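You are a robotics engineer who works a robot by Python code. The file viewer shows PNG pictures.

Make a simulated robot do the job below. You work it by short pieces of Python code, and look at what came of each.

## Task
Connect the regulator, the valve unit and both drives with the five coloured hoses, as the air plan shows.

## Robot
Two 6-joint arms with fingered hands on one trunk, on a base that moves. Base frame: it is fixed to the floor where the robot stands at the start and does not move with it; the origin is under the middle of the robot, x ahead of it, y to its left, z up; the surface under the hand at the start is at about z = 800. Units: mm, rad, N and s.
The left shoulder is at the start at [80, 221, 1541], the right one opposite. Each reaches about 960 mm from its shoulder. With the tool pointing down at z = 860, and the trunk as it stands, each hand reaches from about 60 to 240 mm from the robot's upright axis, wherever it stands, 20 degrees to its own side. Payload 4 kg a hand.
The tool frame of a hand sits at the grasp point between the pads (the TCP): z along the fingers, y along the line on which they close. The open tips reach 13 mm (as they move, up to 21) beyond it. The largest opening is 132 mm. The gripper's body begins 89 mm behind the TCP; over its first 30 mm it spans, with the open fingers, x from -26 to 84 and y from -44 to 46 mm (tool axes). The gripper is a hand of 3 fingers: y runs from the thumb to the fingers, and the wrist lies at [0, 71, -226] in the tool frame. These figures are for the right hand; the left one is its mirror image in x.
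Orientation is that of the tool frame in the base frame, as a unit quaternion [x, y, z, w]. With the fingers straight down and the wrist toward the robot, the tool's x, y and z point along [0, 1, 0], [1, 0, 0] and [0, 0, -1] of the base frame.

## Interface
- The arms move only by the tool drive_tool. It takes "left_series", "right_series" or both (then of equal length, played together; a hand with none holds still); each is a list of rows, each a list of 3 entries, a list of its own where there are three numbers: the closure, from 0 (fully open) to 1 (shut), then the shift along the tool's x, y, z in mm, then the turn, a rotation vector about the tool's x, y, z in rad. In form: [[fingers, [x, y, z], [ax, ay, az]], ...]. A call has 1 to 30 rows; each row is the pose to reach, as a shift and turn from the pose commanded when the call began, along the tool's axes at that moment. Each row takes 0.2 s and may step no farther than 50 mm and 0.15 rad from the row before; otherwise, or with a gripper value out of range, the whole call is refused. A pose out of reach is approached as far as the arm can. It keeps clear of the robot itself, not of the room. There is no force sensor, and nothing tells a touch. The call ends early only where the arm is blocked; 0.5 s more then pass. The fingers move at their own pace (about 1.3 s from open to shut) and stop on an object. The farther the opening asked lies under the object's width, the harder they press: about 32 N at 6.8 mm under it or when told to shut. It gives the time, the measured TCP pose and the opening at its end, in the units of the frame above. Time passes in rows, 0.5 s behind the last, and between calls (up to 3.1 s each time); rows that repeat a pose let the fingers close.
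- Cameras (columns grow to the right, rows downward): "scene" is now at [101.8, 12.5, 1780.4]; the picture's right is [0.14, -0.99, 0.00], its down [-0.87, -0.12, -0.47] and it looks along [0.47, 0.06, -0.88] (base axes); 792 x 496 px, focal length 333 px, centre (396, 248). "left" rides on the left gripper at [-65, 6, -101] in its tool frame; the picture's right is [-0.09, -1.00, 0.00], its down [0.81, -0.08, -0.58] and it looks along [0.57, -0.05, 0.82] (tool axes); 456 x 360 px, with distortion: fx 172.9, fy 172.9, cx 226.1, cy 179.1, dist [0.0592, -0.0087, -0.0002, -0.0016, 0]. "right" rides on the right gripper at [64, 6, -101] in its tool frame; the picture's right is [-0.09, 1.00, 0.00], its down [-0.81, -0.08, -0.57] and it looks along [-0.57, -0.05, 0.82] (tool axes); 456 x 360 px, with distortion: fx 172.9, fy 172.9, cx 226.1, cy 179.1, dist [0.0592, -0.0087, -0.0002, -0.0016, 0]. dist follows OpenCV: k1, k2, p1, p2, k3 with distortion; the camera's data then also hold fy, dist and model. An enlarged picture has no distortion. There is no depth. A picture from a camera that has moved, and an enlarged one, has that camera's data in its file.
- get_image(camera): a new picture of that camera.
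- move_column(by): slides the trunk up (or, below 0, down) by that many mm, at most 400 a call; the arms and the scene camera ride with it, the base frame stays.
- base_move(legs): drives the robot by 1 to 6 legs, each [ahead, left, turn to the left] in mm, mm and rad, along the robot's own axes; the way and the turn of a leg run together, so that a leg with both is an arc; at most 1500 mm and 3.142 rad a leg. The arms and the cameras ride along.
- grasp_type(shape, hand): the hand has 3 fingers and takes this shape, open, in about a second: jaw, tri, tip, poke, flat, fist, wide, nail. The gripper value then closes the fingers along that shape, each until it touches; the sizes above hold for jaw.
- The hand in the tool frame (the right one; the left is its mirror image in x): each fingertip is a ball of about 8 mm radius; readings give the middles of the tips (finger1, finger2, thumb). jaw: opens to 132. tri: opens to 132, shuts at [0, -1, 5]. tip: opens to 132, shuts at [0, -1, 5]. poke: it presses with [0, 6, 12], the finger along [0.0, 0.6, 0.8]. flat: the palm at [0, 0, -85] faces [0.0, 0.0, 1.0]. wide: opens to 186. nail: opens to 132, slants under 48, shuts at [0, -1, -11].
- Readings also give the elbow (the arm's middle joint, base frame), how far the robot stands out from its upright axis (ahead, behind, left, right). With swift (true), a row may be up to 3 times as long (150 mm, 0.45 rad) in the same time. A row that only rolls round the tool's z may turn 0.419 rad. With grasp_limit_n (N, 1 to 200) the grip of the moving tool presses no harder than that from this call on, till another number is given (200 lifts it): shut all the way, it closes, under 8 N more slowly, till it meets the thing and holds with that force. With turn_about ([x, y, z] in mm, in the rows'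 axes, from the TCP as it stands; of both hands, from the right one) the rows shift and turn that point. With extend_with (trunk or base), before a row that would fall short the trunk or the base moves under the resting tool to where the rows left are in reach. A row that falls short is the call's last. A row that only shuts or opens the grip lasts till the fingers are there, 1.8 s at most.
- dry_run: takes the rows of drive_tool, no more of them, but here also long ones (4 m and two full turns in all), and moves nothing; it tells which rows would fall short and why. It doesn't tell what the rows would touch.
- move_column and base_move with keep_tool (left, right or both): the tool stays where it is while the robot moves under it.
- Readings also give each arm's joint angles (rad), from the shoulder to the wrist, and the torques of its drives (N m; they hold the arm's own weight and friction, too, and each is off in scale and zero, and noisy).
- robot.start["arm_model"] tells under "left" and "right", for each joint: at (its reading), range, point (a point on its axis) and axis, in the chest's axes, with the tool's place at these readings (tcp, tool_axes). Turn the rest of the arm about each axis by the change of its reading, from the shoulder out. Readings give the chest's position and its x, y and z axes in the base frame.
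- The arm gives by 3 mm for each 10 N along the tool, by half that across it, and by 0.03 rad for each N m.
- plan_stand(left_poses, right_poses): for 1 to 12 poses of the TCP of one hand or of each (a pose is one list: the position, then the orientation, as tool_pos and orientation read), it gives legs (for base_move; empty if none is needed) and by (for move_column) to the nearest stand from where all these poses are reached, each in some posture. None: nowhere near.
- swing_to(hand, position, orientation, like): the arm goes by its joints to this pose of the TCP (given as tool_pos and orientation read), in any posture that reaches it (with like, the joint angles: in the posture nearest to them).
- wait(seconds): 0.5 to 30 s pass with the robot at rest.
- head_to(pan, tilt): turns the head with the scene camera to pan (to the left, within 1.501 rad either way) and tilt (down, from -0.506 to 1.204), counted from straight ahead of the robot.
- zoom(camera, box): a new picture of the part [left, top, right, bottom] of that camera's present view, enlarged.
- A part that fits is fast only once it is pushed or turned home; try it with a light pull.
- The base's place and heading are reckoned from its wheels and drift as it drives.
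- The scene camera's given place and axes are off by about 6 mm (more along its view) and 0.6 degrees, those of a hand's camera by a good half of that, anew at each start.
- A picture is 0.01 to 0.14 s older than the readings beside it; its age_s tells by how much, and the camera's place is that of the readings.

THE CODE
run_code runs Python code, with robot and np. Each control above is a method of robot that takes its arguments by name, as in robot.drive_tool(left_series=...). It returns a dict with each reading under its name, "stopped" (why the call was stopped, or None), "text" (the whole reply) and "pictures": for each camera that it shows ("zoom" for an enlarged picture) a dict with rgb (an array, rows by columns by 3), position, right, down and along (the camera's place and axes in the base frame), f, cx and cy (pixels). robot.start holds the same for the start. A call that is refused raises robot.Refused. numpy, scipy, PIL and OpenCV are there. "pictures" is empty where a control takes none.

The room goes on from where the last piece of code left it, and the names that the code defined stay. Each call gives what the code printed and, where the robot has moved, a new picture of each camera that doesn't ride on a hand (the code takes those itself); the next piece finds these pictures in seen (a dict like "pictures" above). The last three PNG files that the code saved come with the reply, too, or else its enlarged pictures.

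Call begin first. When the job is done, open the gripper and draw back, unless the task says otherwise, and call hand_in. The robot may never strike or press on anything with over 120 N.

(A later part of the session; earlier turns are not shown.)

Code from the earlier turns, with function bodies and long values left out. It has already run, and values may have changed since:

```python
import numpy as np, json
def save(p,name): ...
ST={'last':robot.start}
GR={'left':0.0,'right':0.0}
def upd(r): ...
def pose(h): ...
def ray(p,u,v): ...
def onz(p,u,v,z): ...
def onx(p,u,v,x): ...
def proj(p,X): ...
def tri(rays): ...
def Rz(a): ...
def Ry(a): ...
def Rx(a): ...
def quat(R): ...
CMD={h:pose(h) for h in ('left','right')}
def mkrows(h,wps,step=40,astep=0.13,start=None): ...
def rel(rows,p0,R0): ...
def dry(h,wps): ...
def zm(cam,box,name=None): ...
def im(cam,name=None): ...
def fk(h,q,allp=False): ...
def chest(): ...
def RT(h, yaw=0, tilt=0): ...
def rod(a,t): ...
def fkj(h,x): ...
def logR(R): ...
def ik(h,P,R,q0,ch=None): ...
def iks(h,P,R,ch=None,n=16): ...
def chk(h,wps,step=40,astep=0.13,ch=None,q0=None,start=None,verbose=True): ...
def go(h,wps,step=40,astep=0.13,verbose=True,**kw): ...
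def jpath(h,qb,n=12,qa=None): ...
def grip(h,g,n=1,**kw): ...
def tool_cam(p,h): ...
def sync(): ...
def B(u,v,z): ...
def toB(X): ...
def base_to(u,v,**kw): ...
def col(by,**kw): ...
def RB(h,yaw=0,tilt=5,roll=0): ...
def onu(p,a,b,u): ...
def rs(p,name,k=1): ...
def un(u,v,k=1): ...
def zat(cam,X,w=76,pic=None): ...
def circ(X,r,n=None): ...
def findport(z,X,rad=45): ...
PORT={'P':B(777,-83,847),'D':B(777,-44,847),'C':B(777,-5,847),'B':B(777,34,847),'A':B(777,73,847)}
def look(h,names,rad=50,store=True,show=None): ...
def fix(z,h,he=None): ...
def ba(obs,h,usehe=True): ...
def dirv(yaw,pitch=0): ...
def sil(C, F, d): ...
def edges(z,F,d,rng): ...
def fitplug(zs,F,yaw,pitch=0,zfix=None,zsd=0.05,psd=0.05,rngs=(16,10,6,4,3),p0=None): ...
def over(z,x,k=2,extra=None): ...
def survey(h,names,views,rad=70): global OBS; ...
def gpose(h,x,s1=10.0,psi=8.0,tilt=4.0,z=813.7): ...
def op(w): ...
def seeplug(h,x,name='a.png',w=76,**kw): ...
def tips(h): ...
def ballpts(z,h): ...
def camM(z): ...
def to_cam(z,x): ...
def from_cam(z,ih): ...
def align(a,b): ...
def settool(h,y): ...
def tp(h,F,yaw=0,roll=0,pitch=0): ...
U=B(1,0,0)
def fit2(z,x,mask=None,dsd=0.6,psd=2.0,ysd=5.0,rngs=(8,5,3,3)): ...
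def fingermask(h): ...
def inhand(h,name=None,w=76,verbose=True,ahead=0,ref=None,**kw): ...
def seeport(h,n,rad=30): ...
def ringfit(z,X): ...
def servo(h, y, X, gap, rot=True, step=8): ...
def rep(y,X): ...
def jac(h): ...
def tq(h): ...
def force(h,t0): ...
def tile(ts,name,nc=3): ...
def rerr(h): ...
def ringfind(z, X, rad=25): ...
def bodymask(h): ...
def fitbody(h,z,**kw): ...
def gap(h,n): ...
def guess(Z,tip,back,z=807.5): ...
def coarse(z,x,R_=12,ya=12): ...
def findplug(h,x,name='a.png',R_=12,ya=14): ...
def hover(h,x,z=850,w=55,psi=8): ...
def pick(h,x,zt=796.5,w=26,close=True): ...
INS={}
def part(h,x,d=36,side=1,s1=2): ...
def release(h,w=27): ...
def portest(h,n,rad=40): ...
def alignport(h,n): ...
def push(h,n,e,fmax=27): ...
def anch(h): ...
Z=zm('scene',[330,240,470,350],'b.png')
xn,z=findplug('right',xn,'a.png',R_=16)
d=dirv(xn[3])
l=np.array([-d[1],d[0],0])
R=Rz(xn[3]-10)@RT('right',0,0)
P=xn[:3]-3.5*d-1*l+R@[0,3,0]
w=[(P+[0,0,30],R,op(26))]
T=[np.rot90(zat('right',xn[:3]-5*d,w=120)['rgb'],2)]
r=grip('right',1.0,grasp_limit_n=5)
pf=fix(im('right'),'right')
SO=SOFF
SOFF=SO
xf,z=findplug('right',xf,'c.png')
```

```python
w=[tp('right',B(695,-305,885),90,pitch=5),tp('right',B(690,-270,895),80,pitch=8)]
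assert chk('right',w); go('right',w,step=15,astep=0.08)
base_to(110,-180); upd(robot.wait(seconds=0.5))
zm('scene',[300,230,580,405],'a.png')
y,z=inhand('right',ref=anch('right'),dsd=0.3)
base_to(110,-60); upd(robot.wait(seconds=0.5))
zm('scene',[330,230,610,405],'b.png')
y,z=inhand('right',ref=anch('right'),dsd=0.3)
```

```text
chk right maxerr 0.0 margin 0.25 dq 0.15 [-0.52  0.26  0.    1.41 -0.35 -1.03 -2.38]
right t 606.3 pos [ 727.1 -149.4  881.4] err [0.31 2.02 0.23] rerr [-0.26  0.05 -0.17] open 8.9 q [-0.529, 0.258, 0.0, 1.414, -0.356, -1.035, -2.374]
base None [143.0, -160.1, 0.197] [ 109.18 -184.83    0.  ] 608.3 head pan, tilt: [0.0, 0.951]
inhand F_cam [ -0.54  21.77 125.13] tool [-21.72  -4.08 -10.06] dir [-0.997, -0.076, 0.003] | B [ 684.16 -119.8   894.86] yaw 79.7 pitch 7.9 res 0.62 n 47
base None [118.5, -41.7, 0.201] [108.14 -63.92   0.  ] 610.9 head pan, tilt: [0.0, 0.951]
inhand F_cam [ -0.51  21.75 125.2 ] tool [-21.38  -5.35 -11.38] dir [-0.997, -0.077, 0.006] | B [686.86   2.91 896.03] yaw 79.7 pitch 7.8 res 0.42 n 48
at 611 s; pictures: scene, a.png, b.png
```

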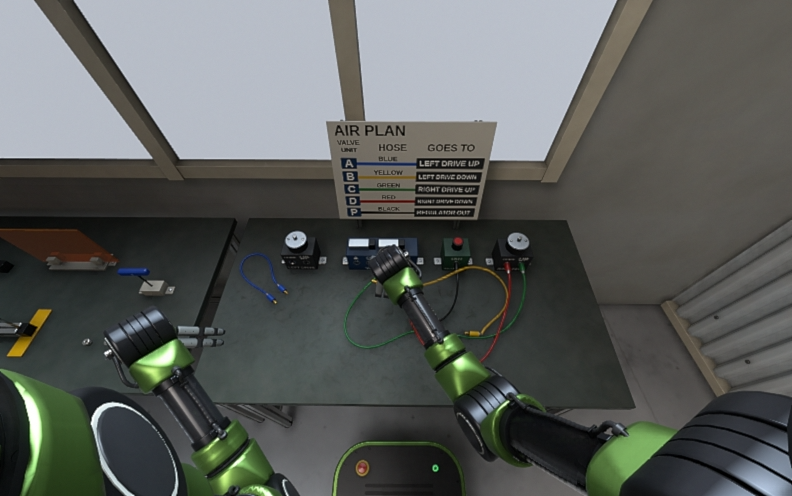

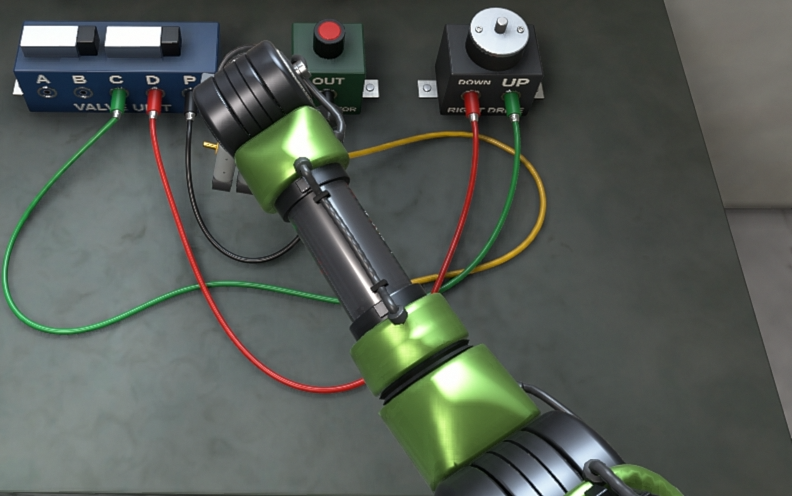

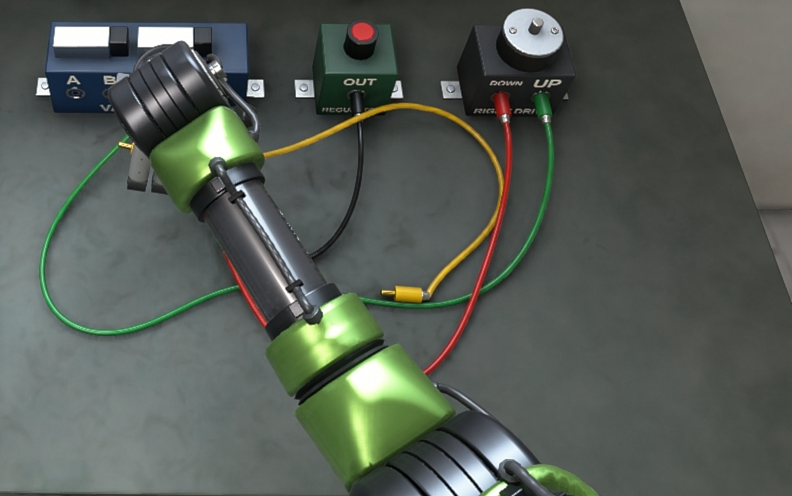

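```python
w=[tp('right',B(690,10,900),60,pitch=8)]; assert chk('right',w); go('right',w,step=15,astep=0.08)
base_to(110,190,keep_tool='right')
PORT['B']=B(778,30,846.5)
w=[tp('right',B(700,30,890),15,roll=-10,pitch=4),tp('right',PORT['B']-52*U+[0,0,15],0,roll=-14),tp('right',PORT['B']-48*U,0,roll=-14)]
assert chk('right',w); go('right',w,step=15,astep=0.08); upd(robot.wait(seconds=0.5))
y,z=inhand('right',ref=anch('right'),dsd=0.3); rs(im('right'),'b.png',2); X,ok=portest('right','B',rad=100)
```

```text
chk right maxerr 0.0 margin 0.78 dq 0.15 [-0.6   0.31  0.    1.35 -0.58 -1.21 -1.96]
right t 613.0 pos [665.9 125.2 885.4] err [ 0.38 -0.15 -0.77] rerr [-0.19 -0.18  0.03] open 8.9 q [-0.602, 0.3, 0.0, 1.367, -0.579, -1.216, -1.958]
base None [76.9, 200.1, 0.195] [114.3  181.35   0.  ] 618.7 head pan, tilt: [0.0, 0.951]
chk right maxerr 0.0 margin 0.30 dq 0.19 [-0.36  0.53  0.    0.8  -0.89 -1.66 -1.22]
right t 623.2 pos [688.7 166.8 835.3] err [ 0.3  -0.32  0.03] rerr [ 0.03  0.16 -0.09] open 8.9 q [-0.356, 0.51, 0.0, 0.834, -0.89, -1.669, -1.229]
inhand F_cam [ -0.32  21.57 125.14] tool [-21.34  -4.63 -11.45] dir [-0.998, -0.067, 0.006] | B [729.56  30.2  847.42] yaw 0.4 pitch -0.2 res 0.74 n 48
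  port B [777.94  19.84 847.56] ring res 0.07 sc 19.7 r 3.88 res 0.06
at 624 s; pictures: scene, b.png
```

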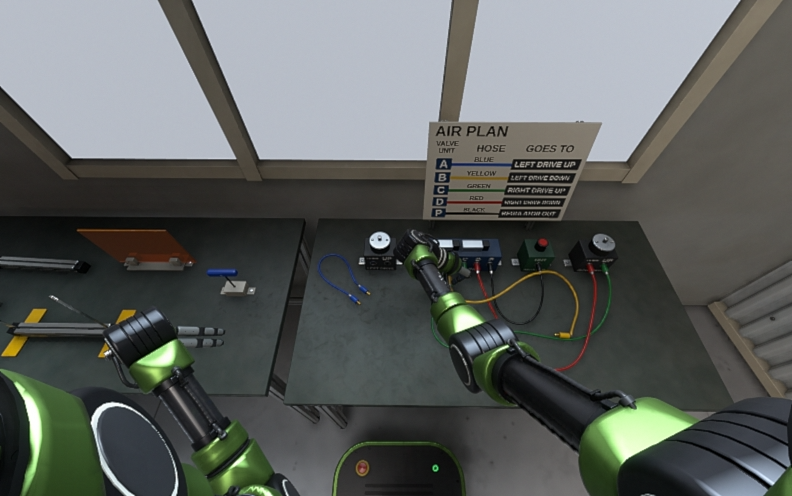

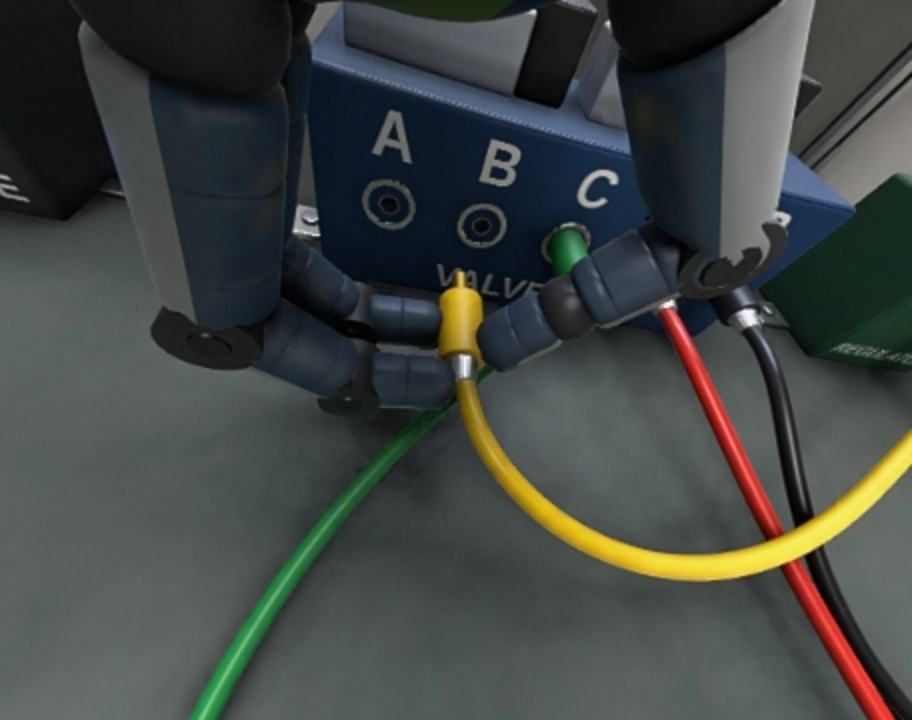

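```python
PORT['B']=X
e=alignport('right','B')
if e is not None: print(push('right','B',e))
```

```text
inhand F_cam [ -0.32  21.53 125.01] tool [-21.23  -4.63 -11.53] dir [-0.998, -0.066, 0.008] | B [729.46  30.22 847.49] yaw 0.4 pitch -0.4 res 0.69 n 46
  port B [777.98  19.83 847.54] ring res 0.07 sc 19.1 r 3.92 res 0.05
   tip-port (u,v,z) [-34.51  10.5   -0.13]
  port B [777.03  19.64 847.42] ring res 0.07 sc 25.8 r 3.89 res 0.05
   tip-port (u,v,z) [-17.22  -0.17  -0.47]
  port B [776.64  19.91 847.12] ring res 0.06 sc 24.9 r 3.87 res 0.04
   tip-port (u,v,z) [-10.17  -0.04   0.54]
  s -1 F [ 0.23 -0.87 -0.26] gap 14.2
  s 0.5 F [ 0.16 -1.2  -0.21] gap 13.0
  s 2 F [ 0.12 -0.89  0.5 ] gap 11.8
  s 4 F [0.65 0.1  0.16] gap 10.0
  s 6 F [ 3.01 -0.12  0.85] gap 9.6
  s 10 F [3.52 0.71 0.42] gap 5.7 [ -0.88  21.34 124.88]
  s 14 F [9.24 0.04 0.2 ] gap 4.6 [ -0.74  21.53 124.81]
  s 17 F [11.47  0.3   1.  ] gap 3.6 [ -0.69  21.32 124.92]
STOPPED None ['right hand out of reach, approached as far as the arm can: row 2 (row 2: the arm is stretched; short by 3.0 mm and 0.0 rad)']
  s 19 F [12.56  0.21  1.61] gap 3.3 [ -0.71  21.29 124.95]
STOPPED None ['right hand out of reach, approached as far as the arm can: row 3 (row 3: the arm is stretched; short by 4.0 mm and 0.0 rad)']
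  s 21 F [8.38 0.29 4.34] gap -1.4 [ -0.63  22.01 124.85]
STOPPED None ['right hand out of reach, approached as far as the arm can: row 3 (row 3: the arm is stretched; short by 4.0 mm and 0.0 rad)']
  home F [ 9.58 -1.41  3.84] neutral s 17.7
  pull F [ 8.15 -1.45  3.83] gap -1.3
True
at 646 s; pictures: scene, a.png, b.png
```

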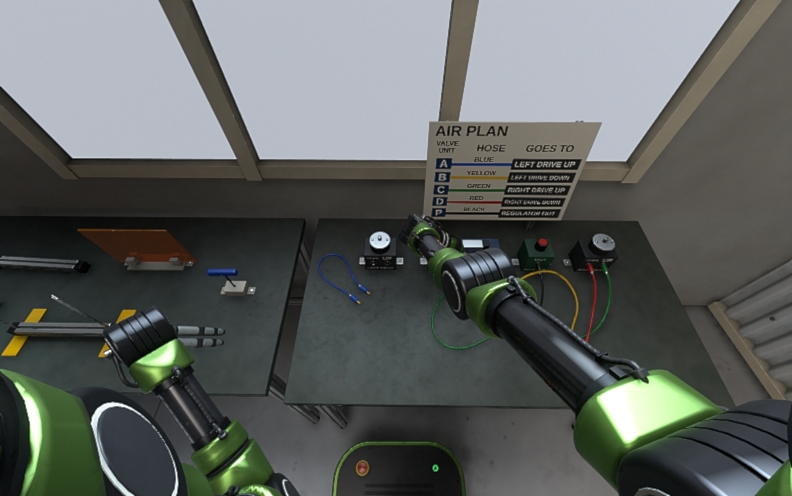

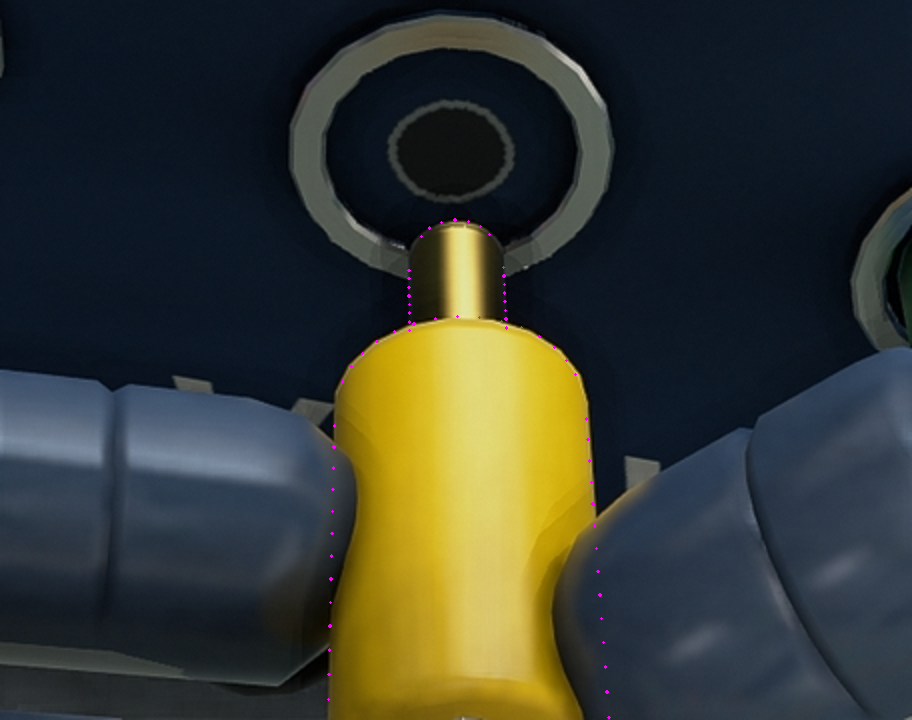

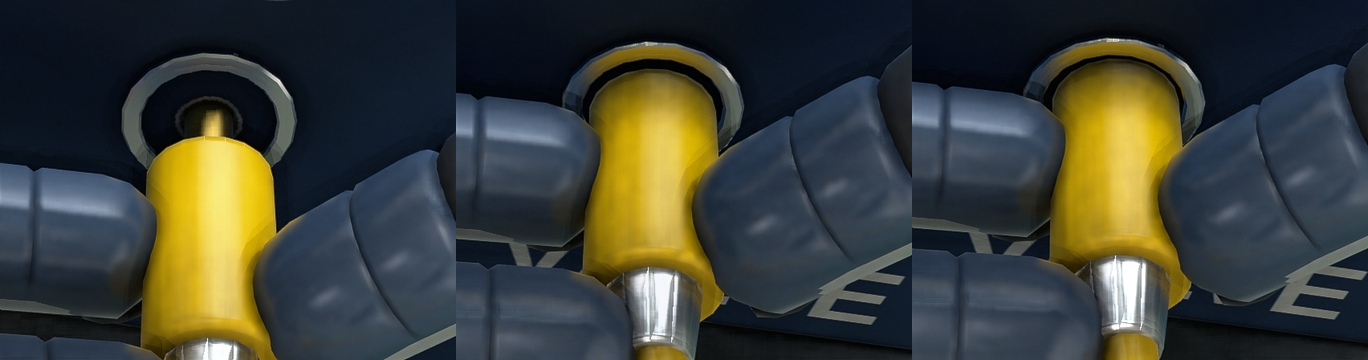

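```python
t0=INS['t0']; print(force('right',t0),ST['last']['right_joint angles'],pose('right')[0]-CMD['right'][0])
Pc=CMD['right'][0].copy()
for s in range(2,17,2):
    go('right',[(Pc-s*U,None)],verbose=False); upd(robot.wait(seconds=0.5)); F_=force('right',t0); g_,z,y=gap('right','B'); print(s,F_,'gap %.1f'%g_,toB(pose('right')[0]-Pc))
    if F_[0]<-5: break
rs(z,'a.png')
go('right',[(Pc-(s+F_[0]/2)*U,None)],verbose=False); upd(robot.wait(seconds=0.5)); print(force('right',t0))
```

```text
[10.33 -1.95  6.13] [-0.309, 0.845, 0.0, 0.215, -0.906, -1.456, -1.035] [-2.24 -0.64  2.09]
2 [10.11 -1.7   2.67] gap -4.2 [-2.32 -0.19  1.89]
4 [ 6.73 -2.14  4.13] gap -4.2 [-2.42 -0.17  1.89]
6 [ 2.62 -2.35  4.87] gap -4.2 [-2.73 -0.21  2.09]
8 [-1.63 -2.54  6.34] gap -4.2 [-2.83 -0.71  2.09]
10 [-5.1  -2.74  5.55] gap -4.2 [-3.14 -0.74  2.29]
[ 0.8  -2.94  3.13]
at 654 s; pictures: scene, a.png
```

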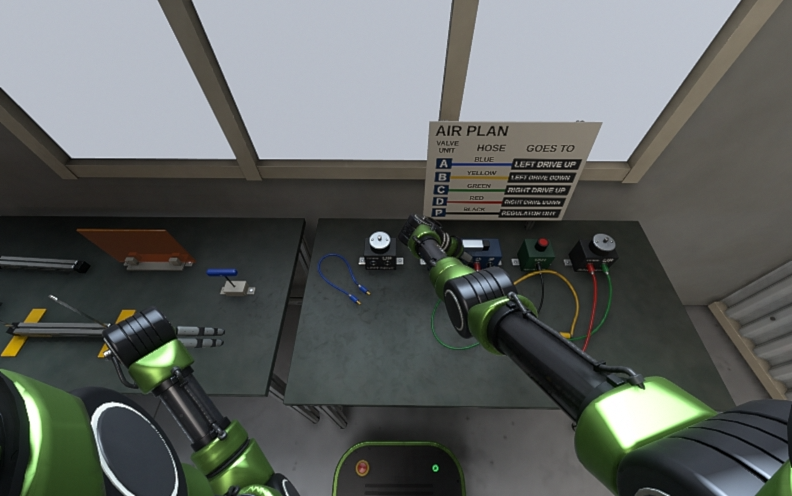

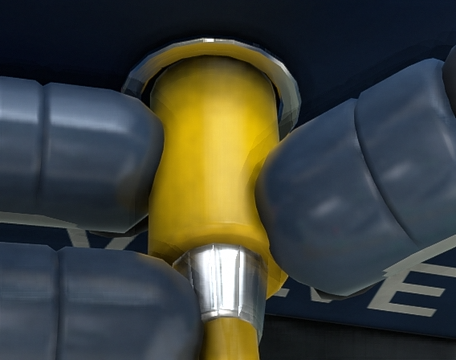

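```python
grip('right',op(27)); upd(robot.wait(seconds=0.5)); g_,z,y=gap('right','B'); print(g_); rs(z,'a.png',2)
Pc=CMD['right'][0].copy(); up=-CMD['right'][1][:,2]
go('right',[(Pc-5*U,None),(Pc-10*U+30*up,None),(Pc-50*U+60*up,None)],step=10); upd(robot.wait(seconds=0.5)); CMD['right']=pose('right')
w=[(B(700,-10,900),RB('right',0,0),op(100))]; assert chk('right',w); go('right',w); upd(robot.wait(seconds=0.5))
rs(zat('right',PORT['B']+B(-10,-40,0),w=150),'b.png',2)
```

```text
-4.10428191800543
right t 659.7 pos [686.3 171.8 896.8] err [4.37 1.77 3.12] rerr [ 0.14 -0.22 -0.08] open 27.9 q [-0.363, 0.454, 0.0, 1.112, -0.915, -1.81, -1.398]
chk right maxerr 0.0 margin 0.21 dq 0.11 [-0.19  0.38  0.    1.3  -0.7  -1.78 -1.49]
right t 661.1 pos [688.3 124.9 897.9] err [-0.31 -1.25 -2.1 ] rerr [ 0.14 -0.22  0.28] open 97.9 q [-0.188, 0.36, 0.0, 1.33, -0.7, -1.778, -1.501]
at 662 s; pictures: scene, a.png, b.png
```

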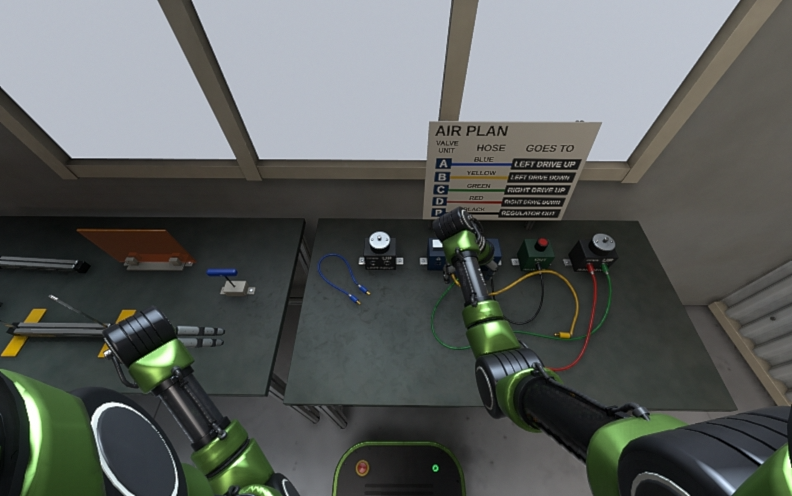

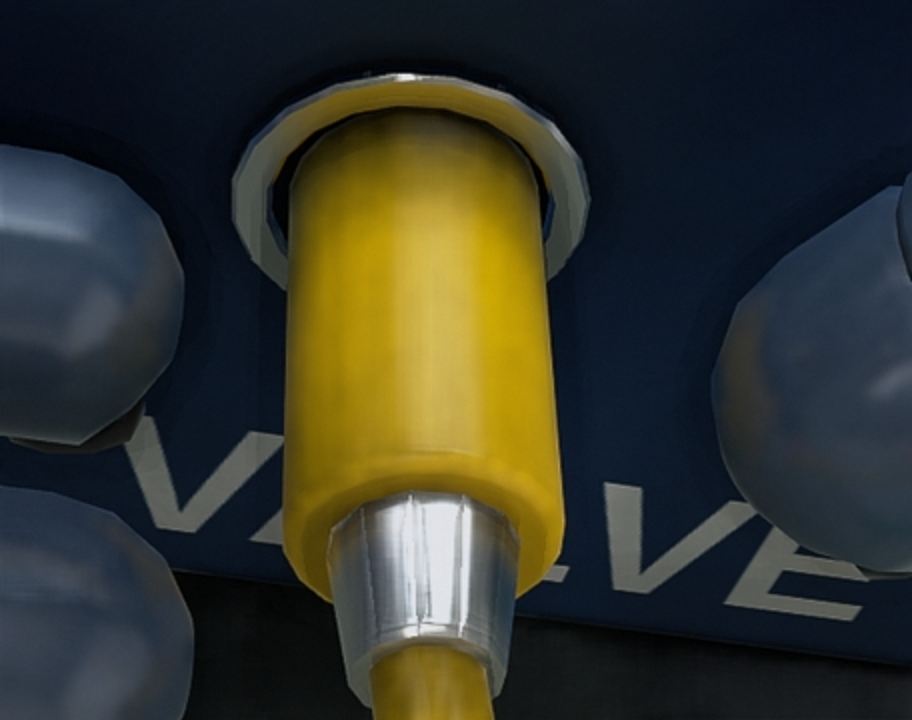

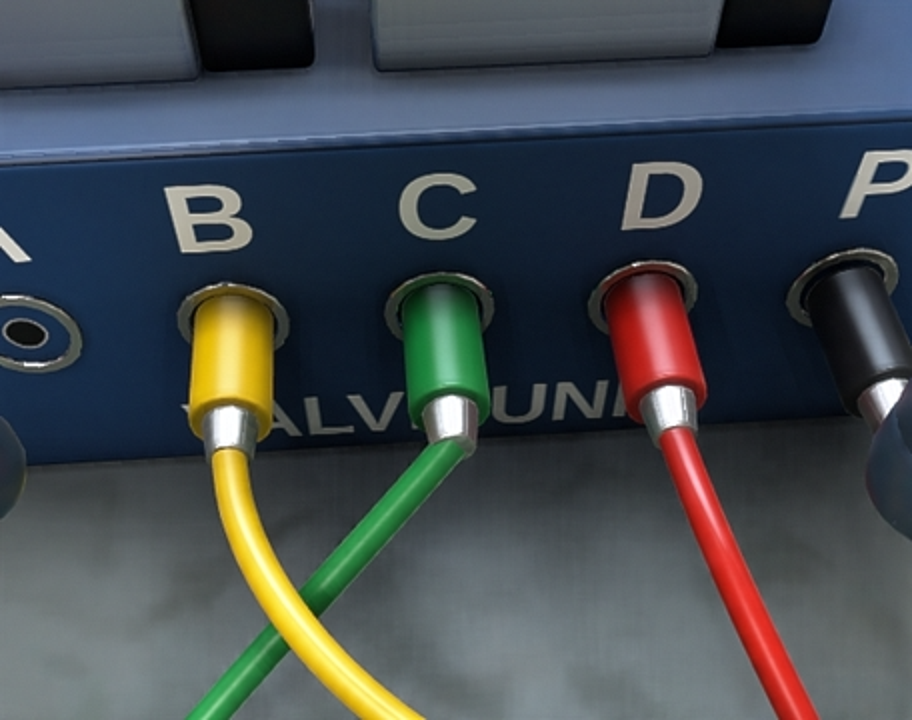

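```python
w=[(B(560,-90,960),RB('right',30,10),op(50))]; assert chk('right',w); go('right',w)
base_to(110,-300)
S=im('scene'); Z=zm('scene',[310,240,470,380],'b.png')
```

```text
chk right maxerr 0.0 margin 0.26 dq 0.19 [ 0.03 -0.18  0.    2.15 -0.5  -1.45 -2.13]
right t 663.2 pos [566.5  16.7 958.4] err [-0.32 -3.79 -1.6 ] rerr [ 0.09 -0.51  0.16] open 51.0 q [0.051, -0.199, 0.0, 2.164, -0.492, -1.428, -2.143]
base None [165.6, -269.3, 0.195] [ 110.14 -296.34    0.  ] 666.3 head pan, tilt: [0.0, 0.951]
at 666 s; pictures: scene, b.png
```

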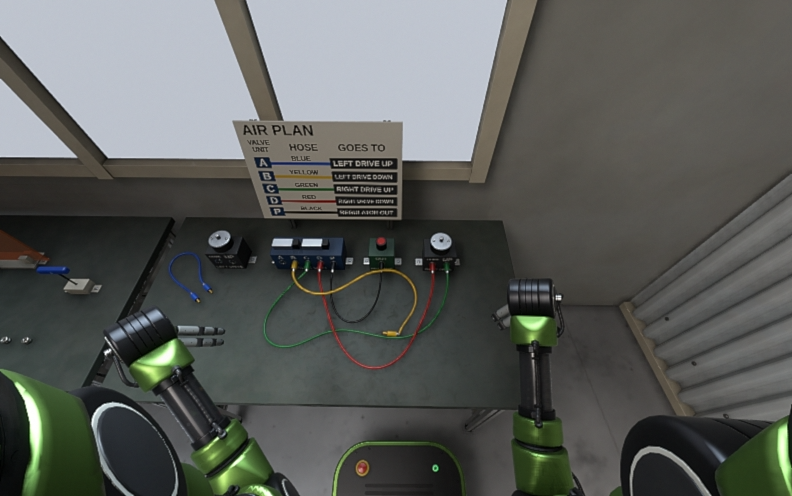

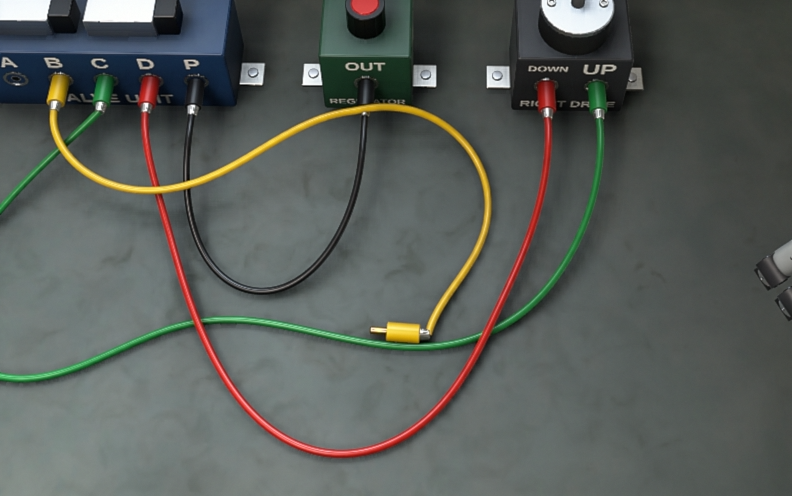

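```python
x=guess(Z,(371,330),(432,335))
upd(robot.grasp_type(shape='jaw',hand='right')); GR['right']=0; grip('right',op(55),grasp_limit_n=200)
w=[(B(560,-350,940),RB('right',60,5))]; assert chk('right',w); go('right',w)
hover('right',x,z=870,psi=0)
x,z=findplug('right',x,'a.png',R_=16); rs(im('right'),'b.png',2)
```

```text
guess [ 563.37 -261.57  807.5 ] yaw 85.5 len 48.5
chk right maxerr 0.0 margin 0.42 dq 0.12 [-0.55 -0.05  0.    1.96 -0.57 -1.49 -2.11]
right t 670.7 pos [ 616.5 -233.9  939.5] err [-0.82  0.66 -0.5 ] rerr [ 0.13 -0.26  0.05] open 55.0 q [-0.55, -0.058, 0.0, 1.979, -0.567, -1.487, -2.112]
chk right maxerr 0.0 margin 0.59 dq 0.08 [-0.67  0.01  0.    1.69 -0.49 -1.2  -2.33]
right t 672.1 pos [ 605.1 -167.1  869.7] err [-0.9   1.91 -0.3 ] rerr [-0.24 -0.1  -0.02] open 55.0 q [-0.67, 0.005, 0.0, 1.705, -0.494, -1.204, -2.33]
plug [ 562.65 -260.47  807.51] yaw 85.5 pitch -0.0 res 0.51 shift [-0.19  0.15  0.01]
  total shift [-0.73  1.09  0.01] 0.1
at 673 s; pictures: scene, a.png, b.png
```

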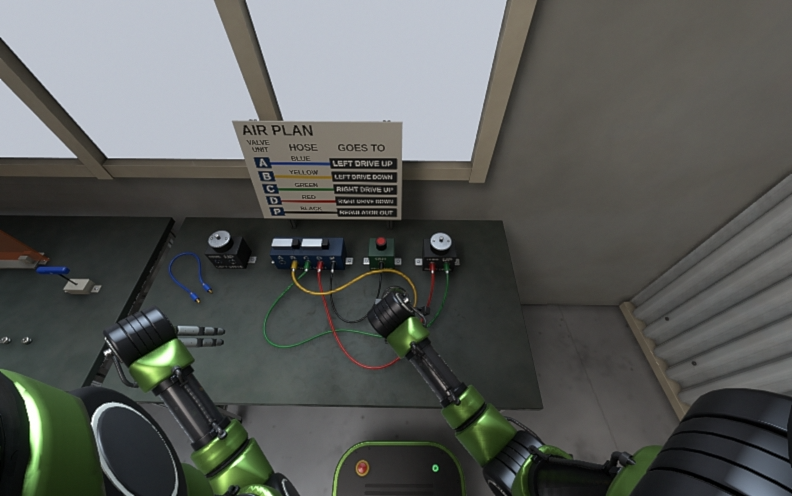

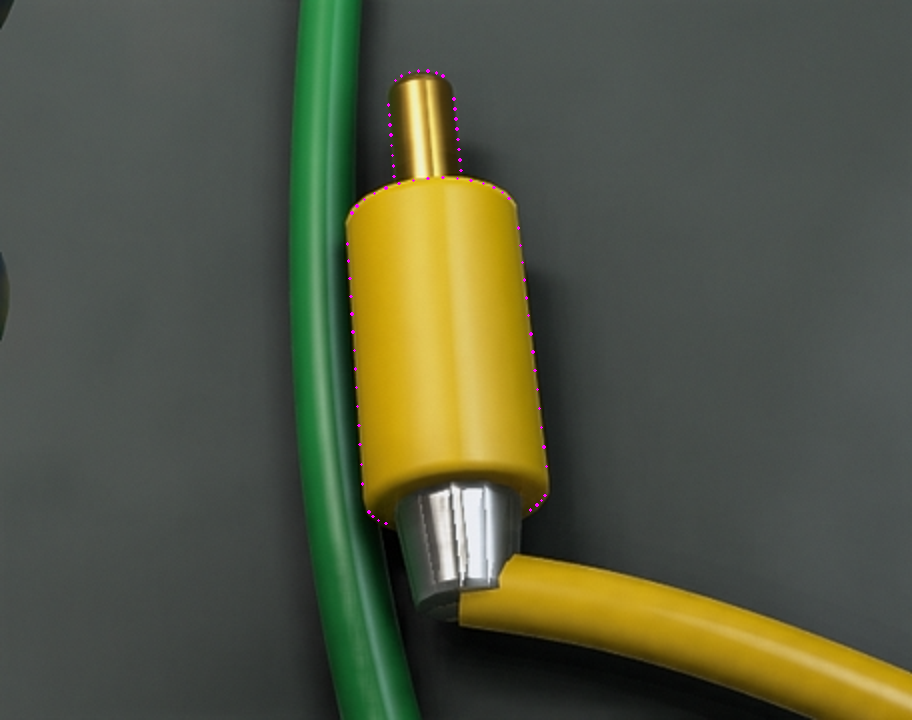

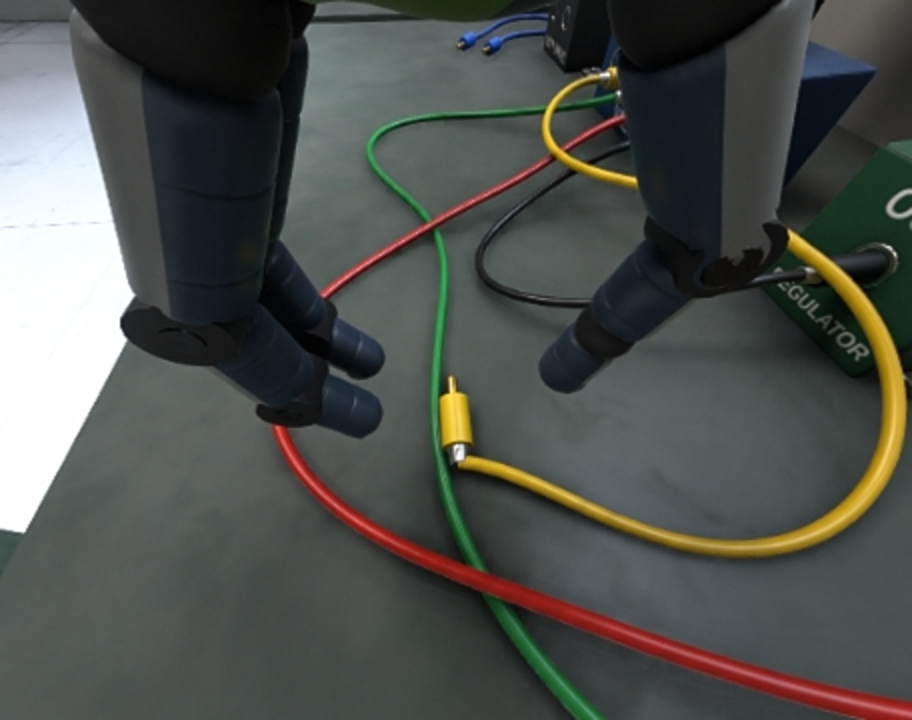

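```python
d=dirv(x[3]); l=np.array([-d[1],d[0],0]); R=Rz(x[3])@RT('right',0,0); P=x[:3]-13*d-1.0*l+R@[0,2.5,0]; P[2]=820
w=[(P+[0,0,25],R,op(22))]; assert chk('right',w+[(P,R),(P-65*l,R)]); go('right',w); go('right',[(P,R)],step=6)
T=[np.rot90(zat('right',x[:3]-10*d,w=130)['rgb'],2)]
go('right',[(P-14*l,R),(P-22*l-[0,0,3],R),(P-26*l-[0,0,6],R)],step=3); upd(robot.wait(seconds=0.5))
T.append(np.rot90(zat('right',x[:3]-10*d-24*l,w=130)['rgb'],2)); tile(T,'a.png',2)
```

```text
chk right maxerr 0.0 margin 0.68 dq 0.10 [-0.59  0.17  0.    1.36 -0.49 -1.   -2.32]
right t 673.3 pos [ 603.  -159.6  844.1] err [ 0.44 -0.29 -0.9 ] rerr [ 0.01 -0.16 -0.08] open 29.3 q [-0.689, 0.014, 0.0, 1.623, -0.517, -1.148, -2.272]
right t 674.8 pos [ 600.7 -159.9  818.7] err [-1.86 -0.59 -1.3 ] rerr [ 0.01 -0.16 -0.08] open 23.1 q [-0.691, 0.019, 0.0, 1.545, -0.536, -1.086, -2.229]
right t 677.4 pos [ 627.1 -155.1  819.4] err [-1.28  1.17  5.4 ] rerr [ 0.07  0.25 -0.08] open 24.4 q [-0.642, 0.077, 0.0, 1.473, -0.506, -1.052, -2.274]
at 678 s; pictures: scene, a.png
```

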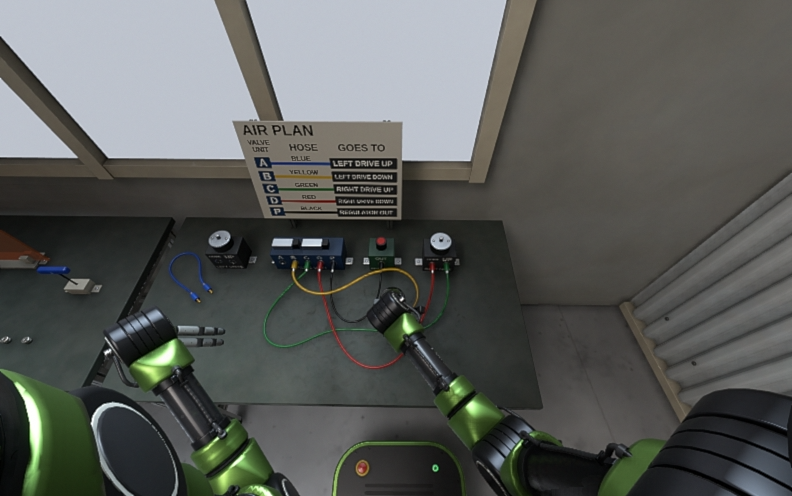

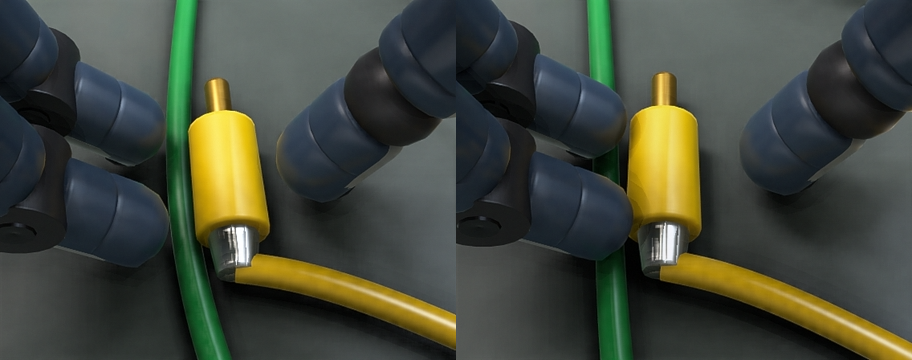

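```python
P1=P-26*l; P1[2]=817
go('right',[(P1,R)],step=3)
n=12; dd=60
go('right',[(P1+l*dd/2*i/n,R,op(22+dd*i/n)) for i in range(1,n+1)]); upd(robot.wait(seconds=0.5))
T=[np.rot90(im('right')['rgb'],2)]
go('right',[(P1+l*dd/2+[0,0,45],R)],step=10); upd(robot.wait(seconds=0.5))
T.append(np.rot90(im('right')['rgb'],2)); tile(T,'a.png',2)
```

```text
right t 678.8 pos [ 628.9 -155.6  819.2] err [0.52 0.67 2.2 ] rerr [ 0.08  0.09 -0.08] open 19.9 q [-0.642, 0.077, 0.0, 1.477, -0.511, -1.054, -2.274]
right t 681.8 pos [ 599.3 -159.6  817.7] err [0.71 0.18 0.7 ] rerr [ 0.15  0.17 -0.08] open 82.7 q [-0.695, 0.017, 0.0, 1.545, -0.534, -1.087, -2.227]
right t 684.1 pos [ 596.8 -160.7  860.8] err [-1.79 -0.92 -1.2 ] rerr [ 0.01 -0.16 -0.08] open 81.6 q [-0.698, 0.005, 0.0, 1.682, -0.51, -1.197, -2.29]
at 685 s; pictures: scene, a.png
```

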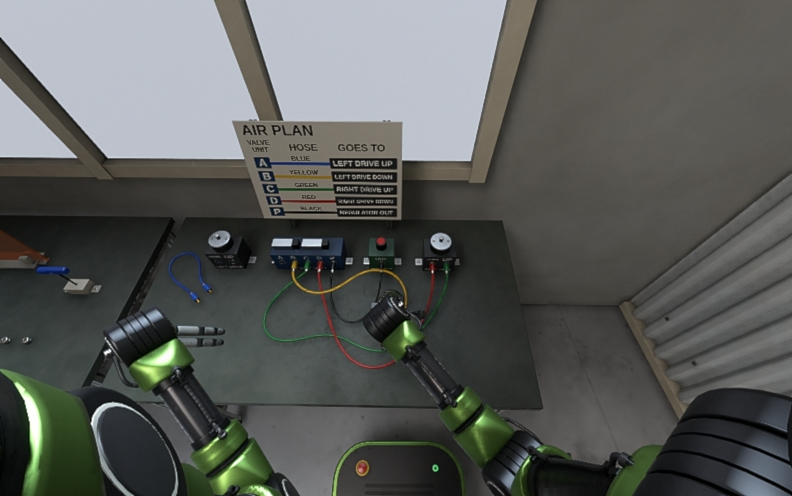

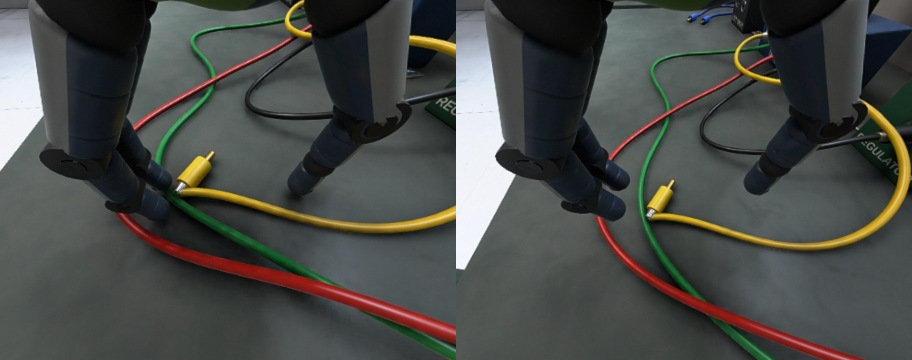

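```python
pf=fix(im('right'),'right'); SO=SOFF; SOFF=0*SO; x=guess(pf,un(672-456,180),un(650-456,215)); SOFF=SO
hover('right',x,z=860,psi=-10,w=45)
x,z=findplug('right',x,'a.png',R_=14,ya=20); rs(im('right'),'b.png',2)
```

```text
guess [ 539.95 -240.49  807.5 ] yaw 55.1 len 45.3
chk right maxerr 0.0 margin 0.34 dq 0.13 [-0.82  0.1   0.    1.56 -0.7  -1.66 -1.61]
right t 686.2 pos [ 565.6 -152.8  858.4] err [ 0.12  0.46 -1.6 ] rerr [ 0.11 -0.2   0.03] open 44.5 q [-0.817, 0.091, 0.0, 1.578, -0.703, -1.662, -1.606]
plug [ 540.95 -243.04  807.5 ] yaw 54.4 pitch -0.0 res 0.24 shift [ 0.05 -0.3  -0.  ]
  total shift [ 1.   -2.55 -0.  ] -0.7
at 687 s; pictures: scene, a.png, b.png
```

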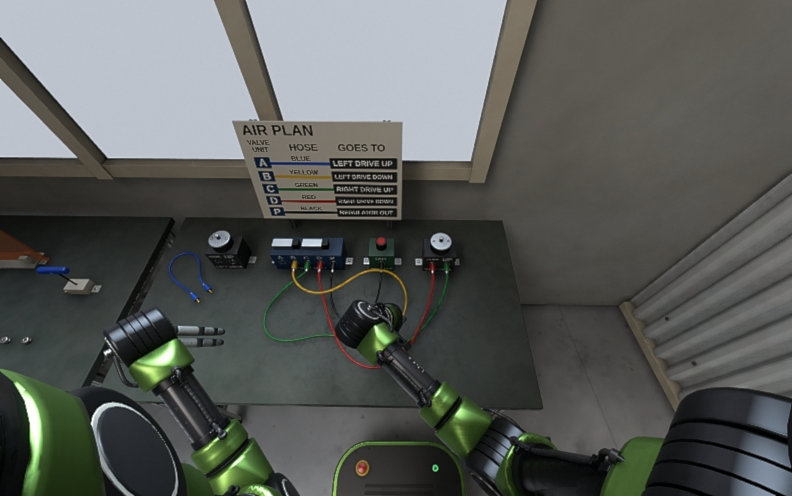

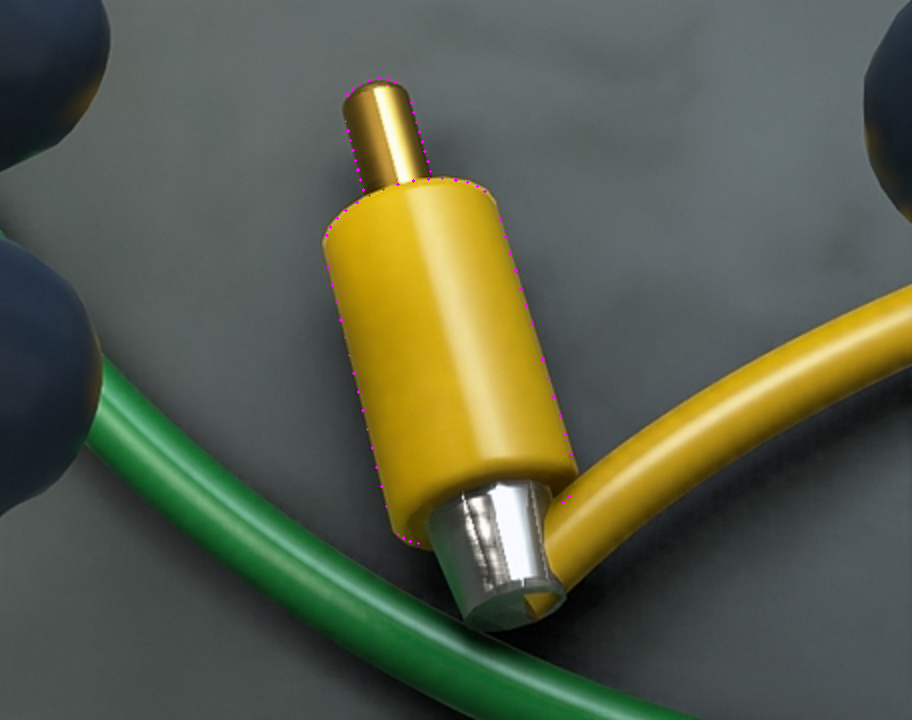

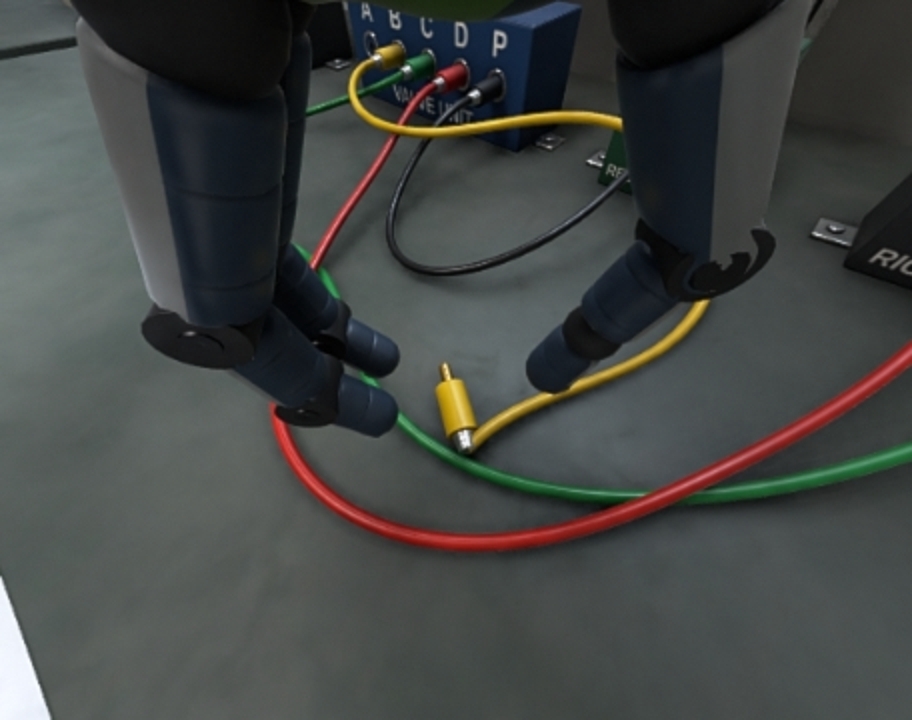

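```python
d=dirv(x[3]); l=np.array([-d[1],d[0],0]); R=Rz(x[3]-10)@RT('right',0,0); P=x[:3]-5*d-1*l+R@[0,3,0]; P[2]=813.0
w=[(P+[0,0,25],R,op(23))]; assert chk('right',w+[(P,R)]); go('right',w); go('right',[(P,R)],step=6)
T=[np.rot90(zat('right',x[:3]-5*d,w=120)['rgb'],2)]
r=grip('right',1.0,grasp_limit_n=5); upd(robot.wait(seconds=0.5)); print(r['right_opening'],r['right_fingertips'])
T.append(np.rot90(zat('right',x[:3]-5*d,w=120)['rgb'],2))
go('right',[(P+[0,0,26],R)],step=6); r=upd(robot.wait(seconds=1.0)); print(r['right_opening'],r['right_fingertips'])
T.append(np.rot90(zat('right',x[:3]-5*d+[0,0,25],w=120)['rgb'],2)); tile(T,'a.png')
```

```text
chk right maxerr 0.0 margin 0.39 dq 0.15 [-0.82  0.17  0.    1.34 -0.7  -1.56 -1.5 ]
right t 687.5 pos [ 574.7 -136.1  839.4] err [0.48 0.51 1.4 ] rerr [-0.2  -0.11 -0.03] open 27.0 q [-0.82, 0.148, 0.0, 1.445, -0.7, -1.62, -1.548]
right t 689.0 pos [ 572.7 -135.8  816.5] err [-1.52  0.81  3.5 ] rerr [-0.05  0.1   0.13] open 23.4 q [-0.82, 0.161, 0.0, 1.365, -0.695, -1.567, -1.504]
11.7 [[12.0, 18.9, 3.5], [-12.1, 13.0, 4.8], [-0.6, -10.1, 2.8]]
right t 692.2 pos [ 574.  -135.4  839.6] err [-0.22  1.21  0.6 ] rerr [-0.1  -0.05 -0.03] open 10.5 q [-0.822, 0.15, 0.0, 1.442, -0.7, -1.62, -1.545]
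0.1 [[12.6, 5.2, 5.2], [-12.6, 4.6, 6.0], [-0.1, -6.5, 3.8]]
at 693 s; pictures: scene, a.png
```

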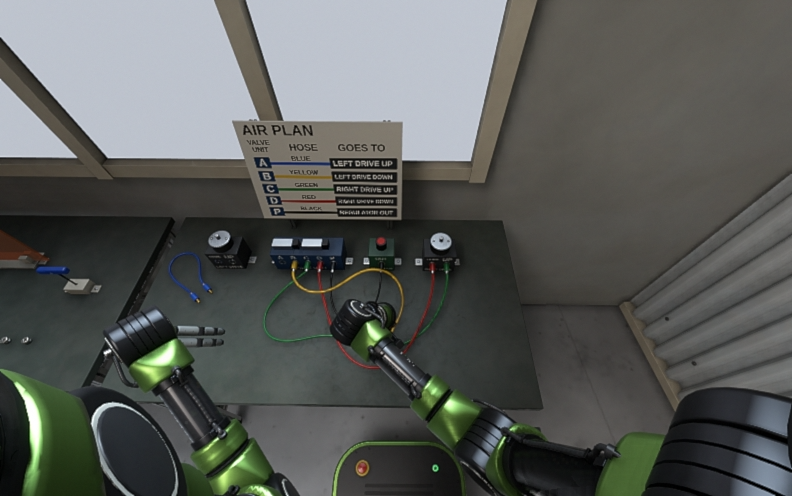

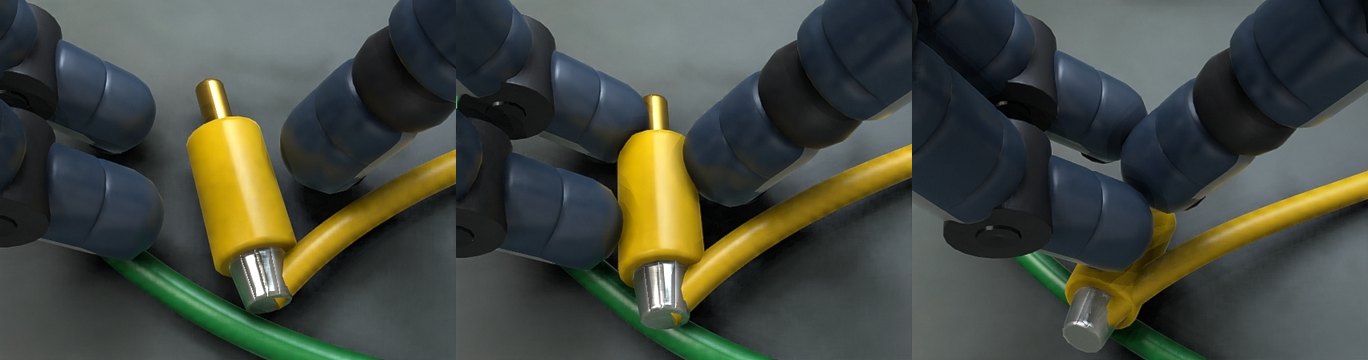

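```python
grip('right',op(100),grasp_limit_n=200)
w=[(B(560,-260,900),RB('right',40,0)),(B(600,-290,910),RB('right',5,0),0)]; assert chk('right',w); go('right',w); upd(robot.wait(seconds=0.5))
V1=fix(zat('right',B(650,-280,820),w=300),'right'); rs(V1,'a.png',2)
w=[(B(640,-290,920),RB('right',80,0),0)]; assert chk('right',w); go('right',w); upd(robot.wait(seconds=0.5))
V2=fix(zat('right',B(640,-280,820),w=300),'right'); rs(V2,'b.png',2)
w=[(B(560,-450,950),RB('right',50,10),0)]; assert chk('right',w); go('right',w); upd(robot.wait(seconds=0.5))
Z=zm('scene',[340,255,460,365],'c.png')
```

```text
chk right maxerr 12.2 margin 0.00 dq 0.09 [-0.63  0.33  0.    1.4  -0.66 -2.01 -1.24]
Traceback (most recent call last):
  File "code95", line 3, in <module>
    w=[(B(560,-260,900),RB('right',40,0)),(B(600,-290,910),RB('right',5,0),0)]; assert chk('right',w); go('right',w); upd(robot.wait(seconds=0.5))
                                                                                       ~~~^^^^^^^^^^^
AssertionError
at 695 s; pictures: scene
```

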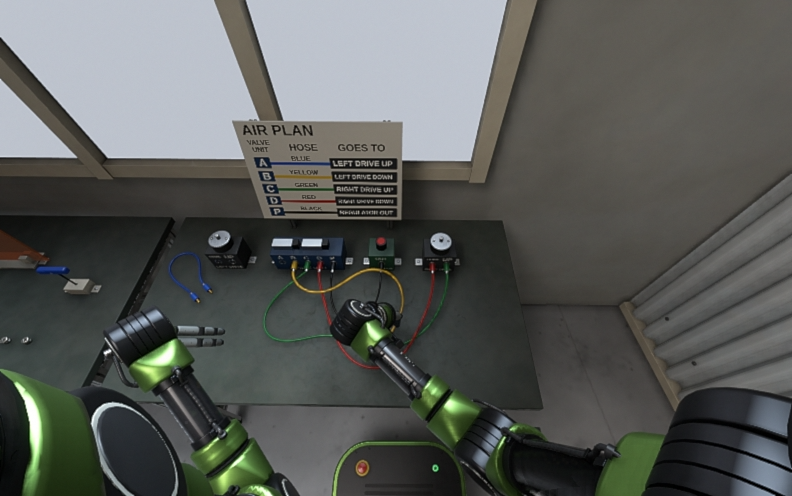

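```python
w=[(B(550,-260,900),RB('right',40,5)),(B(600,-290,910),RB('right',5,15),0)]; assert chk('right',w); go('right',w); upd(robot.wait(seconds=0.5))
V1=fix(zat('right',B(630,-280,820),w=300),'right'); rs(V1,'a.png',2)
w=[(B(630,-290,920),RB('right',80,5),0)]; assert chk('right',w); go('right',w); upd(robot.wait(seconds=0.5))
V2=fix(zat('right',B(630,-280,820),w=300),'right'); rs(V2,'b.png',2)
w=[(B(560,-450,950),RB('right',50,10),0)]; assert chk('right',w); go('right',w); upd(robot.wait(seconds=0.5))
Z=zm('scene',[340,255,460,365],'c.png')
```

```text
chk right maxerr 0.0 margin 0.08 dq 0.11 [-0.69  0.2   0.    1.57 -0.75 -1.92 -1.08]
right t 697.0 pos [ 643.9 -166.6  908.1] err [-1.    1.34 -1.9 ] rerr [ 0.19  0.17 -0.17] open 132.0 q [-0.696, 0.188, 0.0, 1.578, -0.747, -1.925, -1.072]
chk right maxerr 0.0 margin 0.15 dq 0.14 [-0.53  0.14  0.    1.7  -0.4  -1.25 -2.39]
right t 700.1 pos [ 674.2 -163.5  919.9] err [-0.13 -1.39 -0.1 ] rerr [0.03 0.11 0.1 ] open 132.0 q [-0.532, 0.127, 0.0, 1.707, -0.396, -1.25, -2.388]
chk right maxerr 0.0 margin 0.45 dq 0.09 [-0.27 -0.18  0.    2.12 -0.48 -1.4  -2.16]
right t 702.2 pos [ 637.2 -332.4  949.3] err [ 0.46  0.26 -0.7 ] rerr [0.31 0.05 0.13] open 132.0 q [-0.264, -0.183, 0.0, 2.124, -0.471, -1.396, -2.161]
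at 703 s; pictures: scene, a.png, b.png, c.png
```

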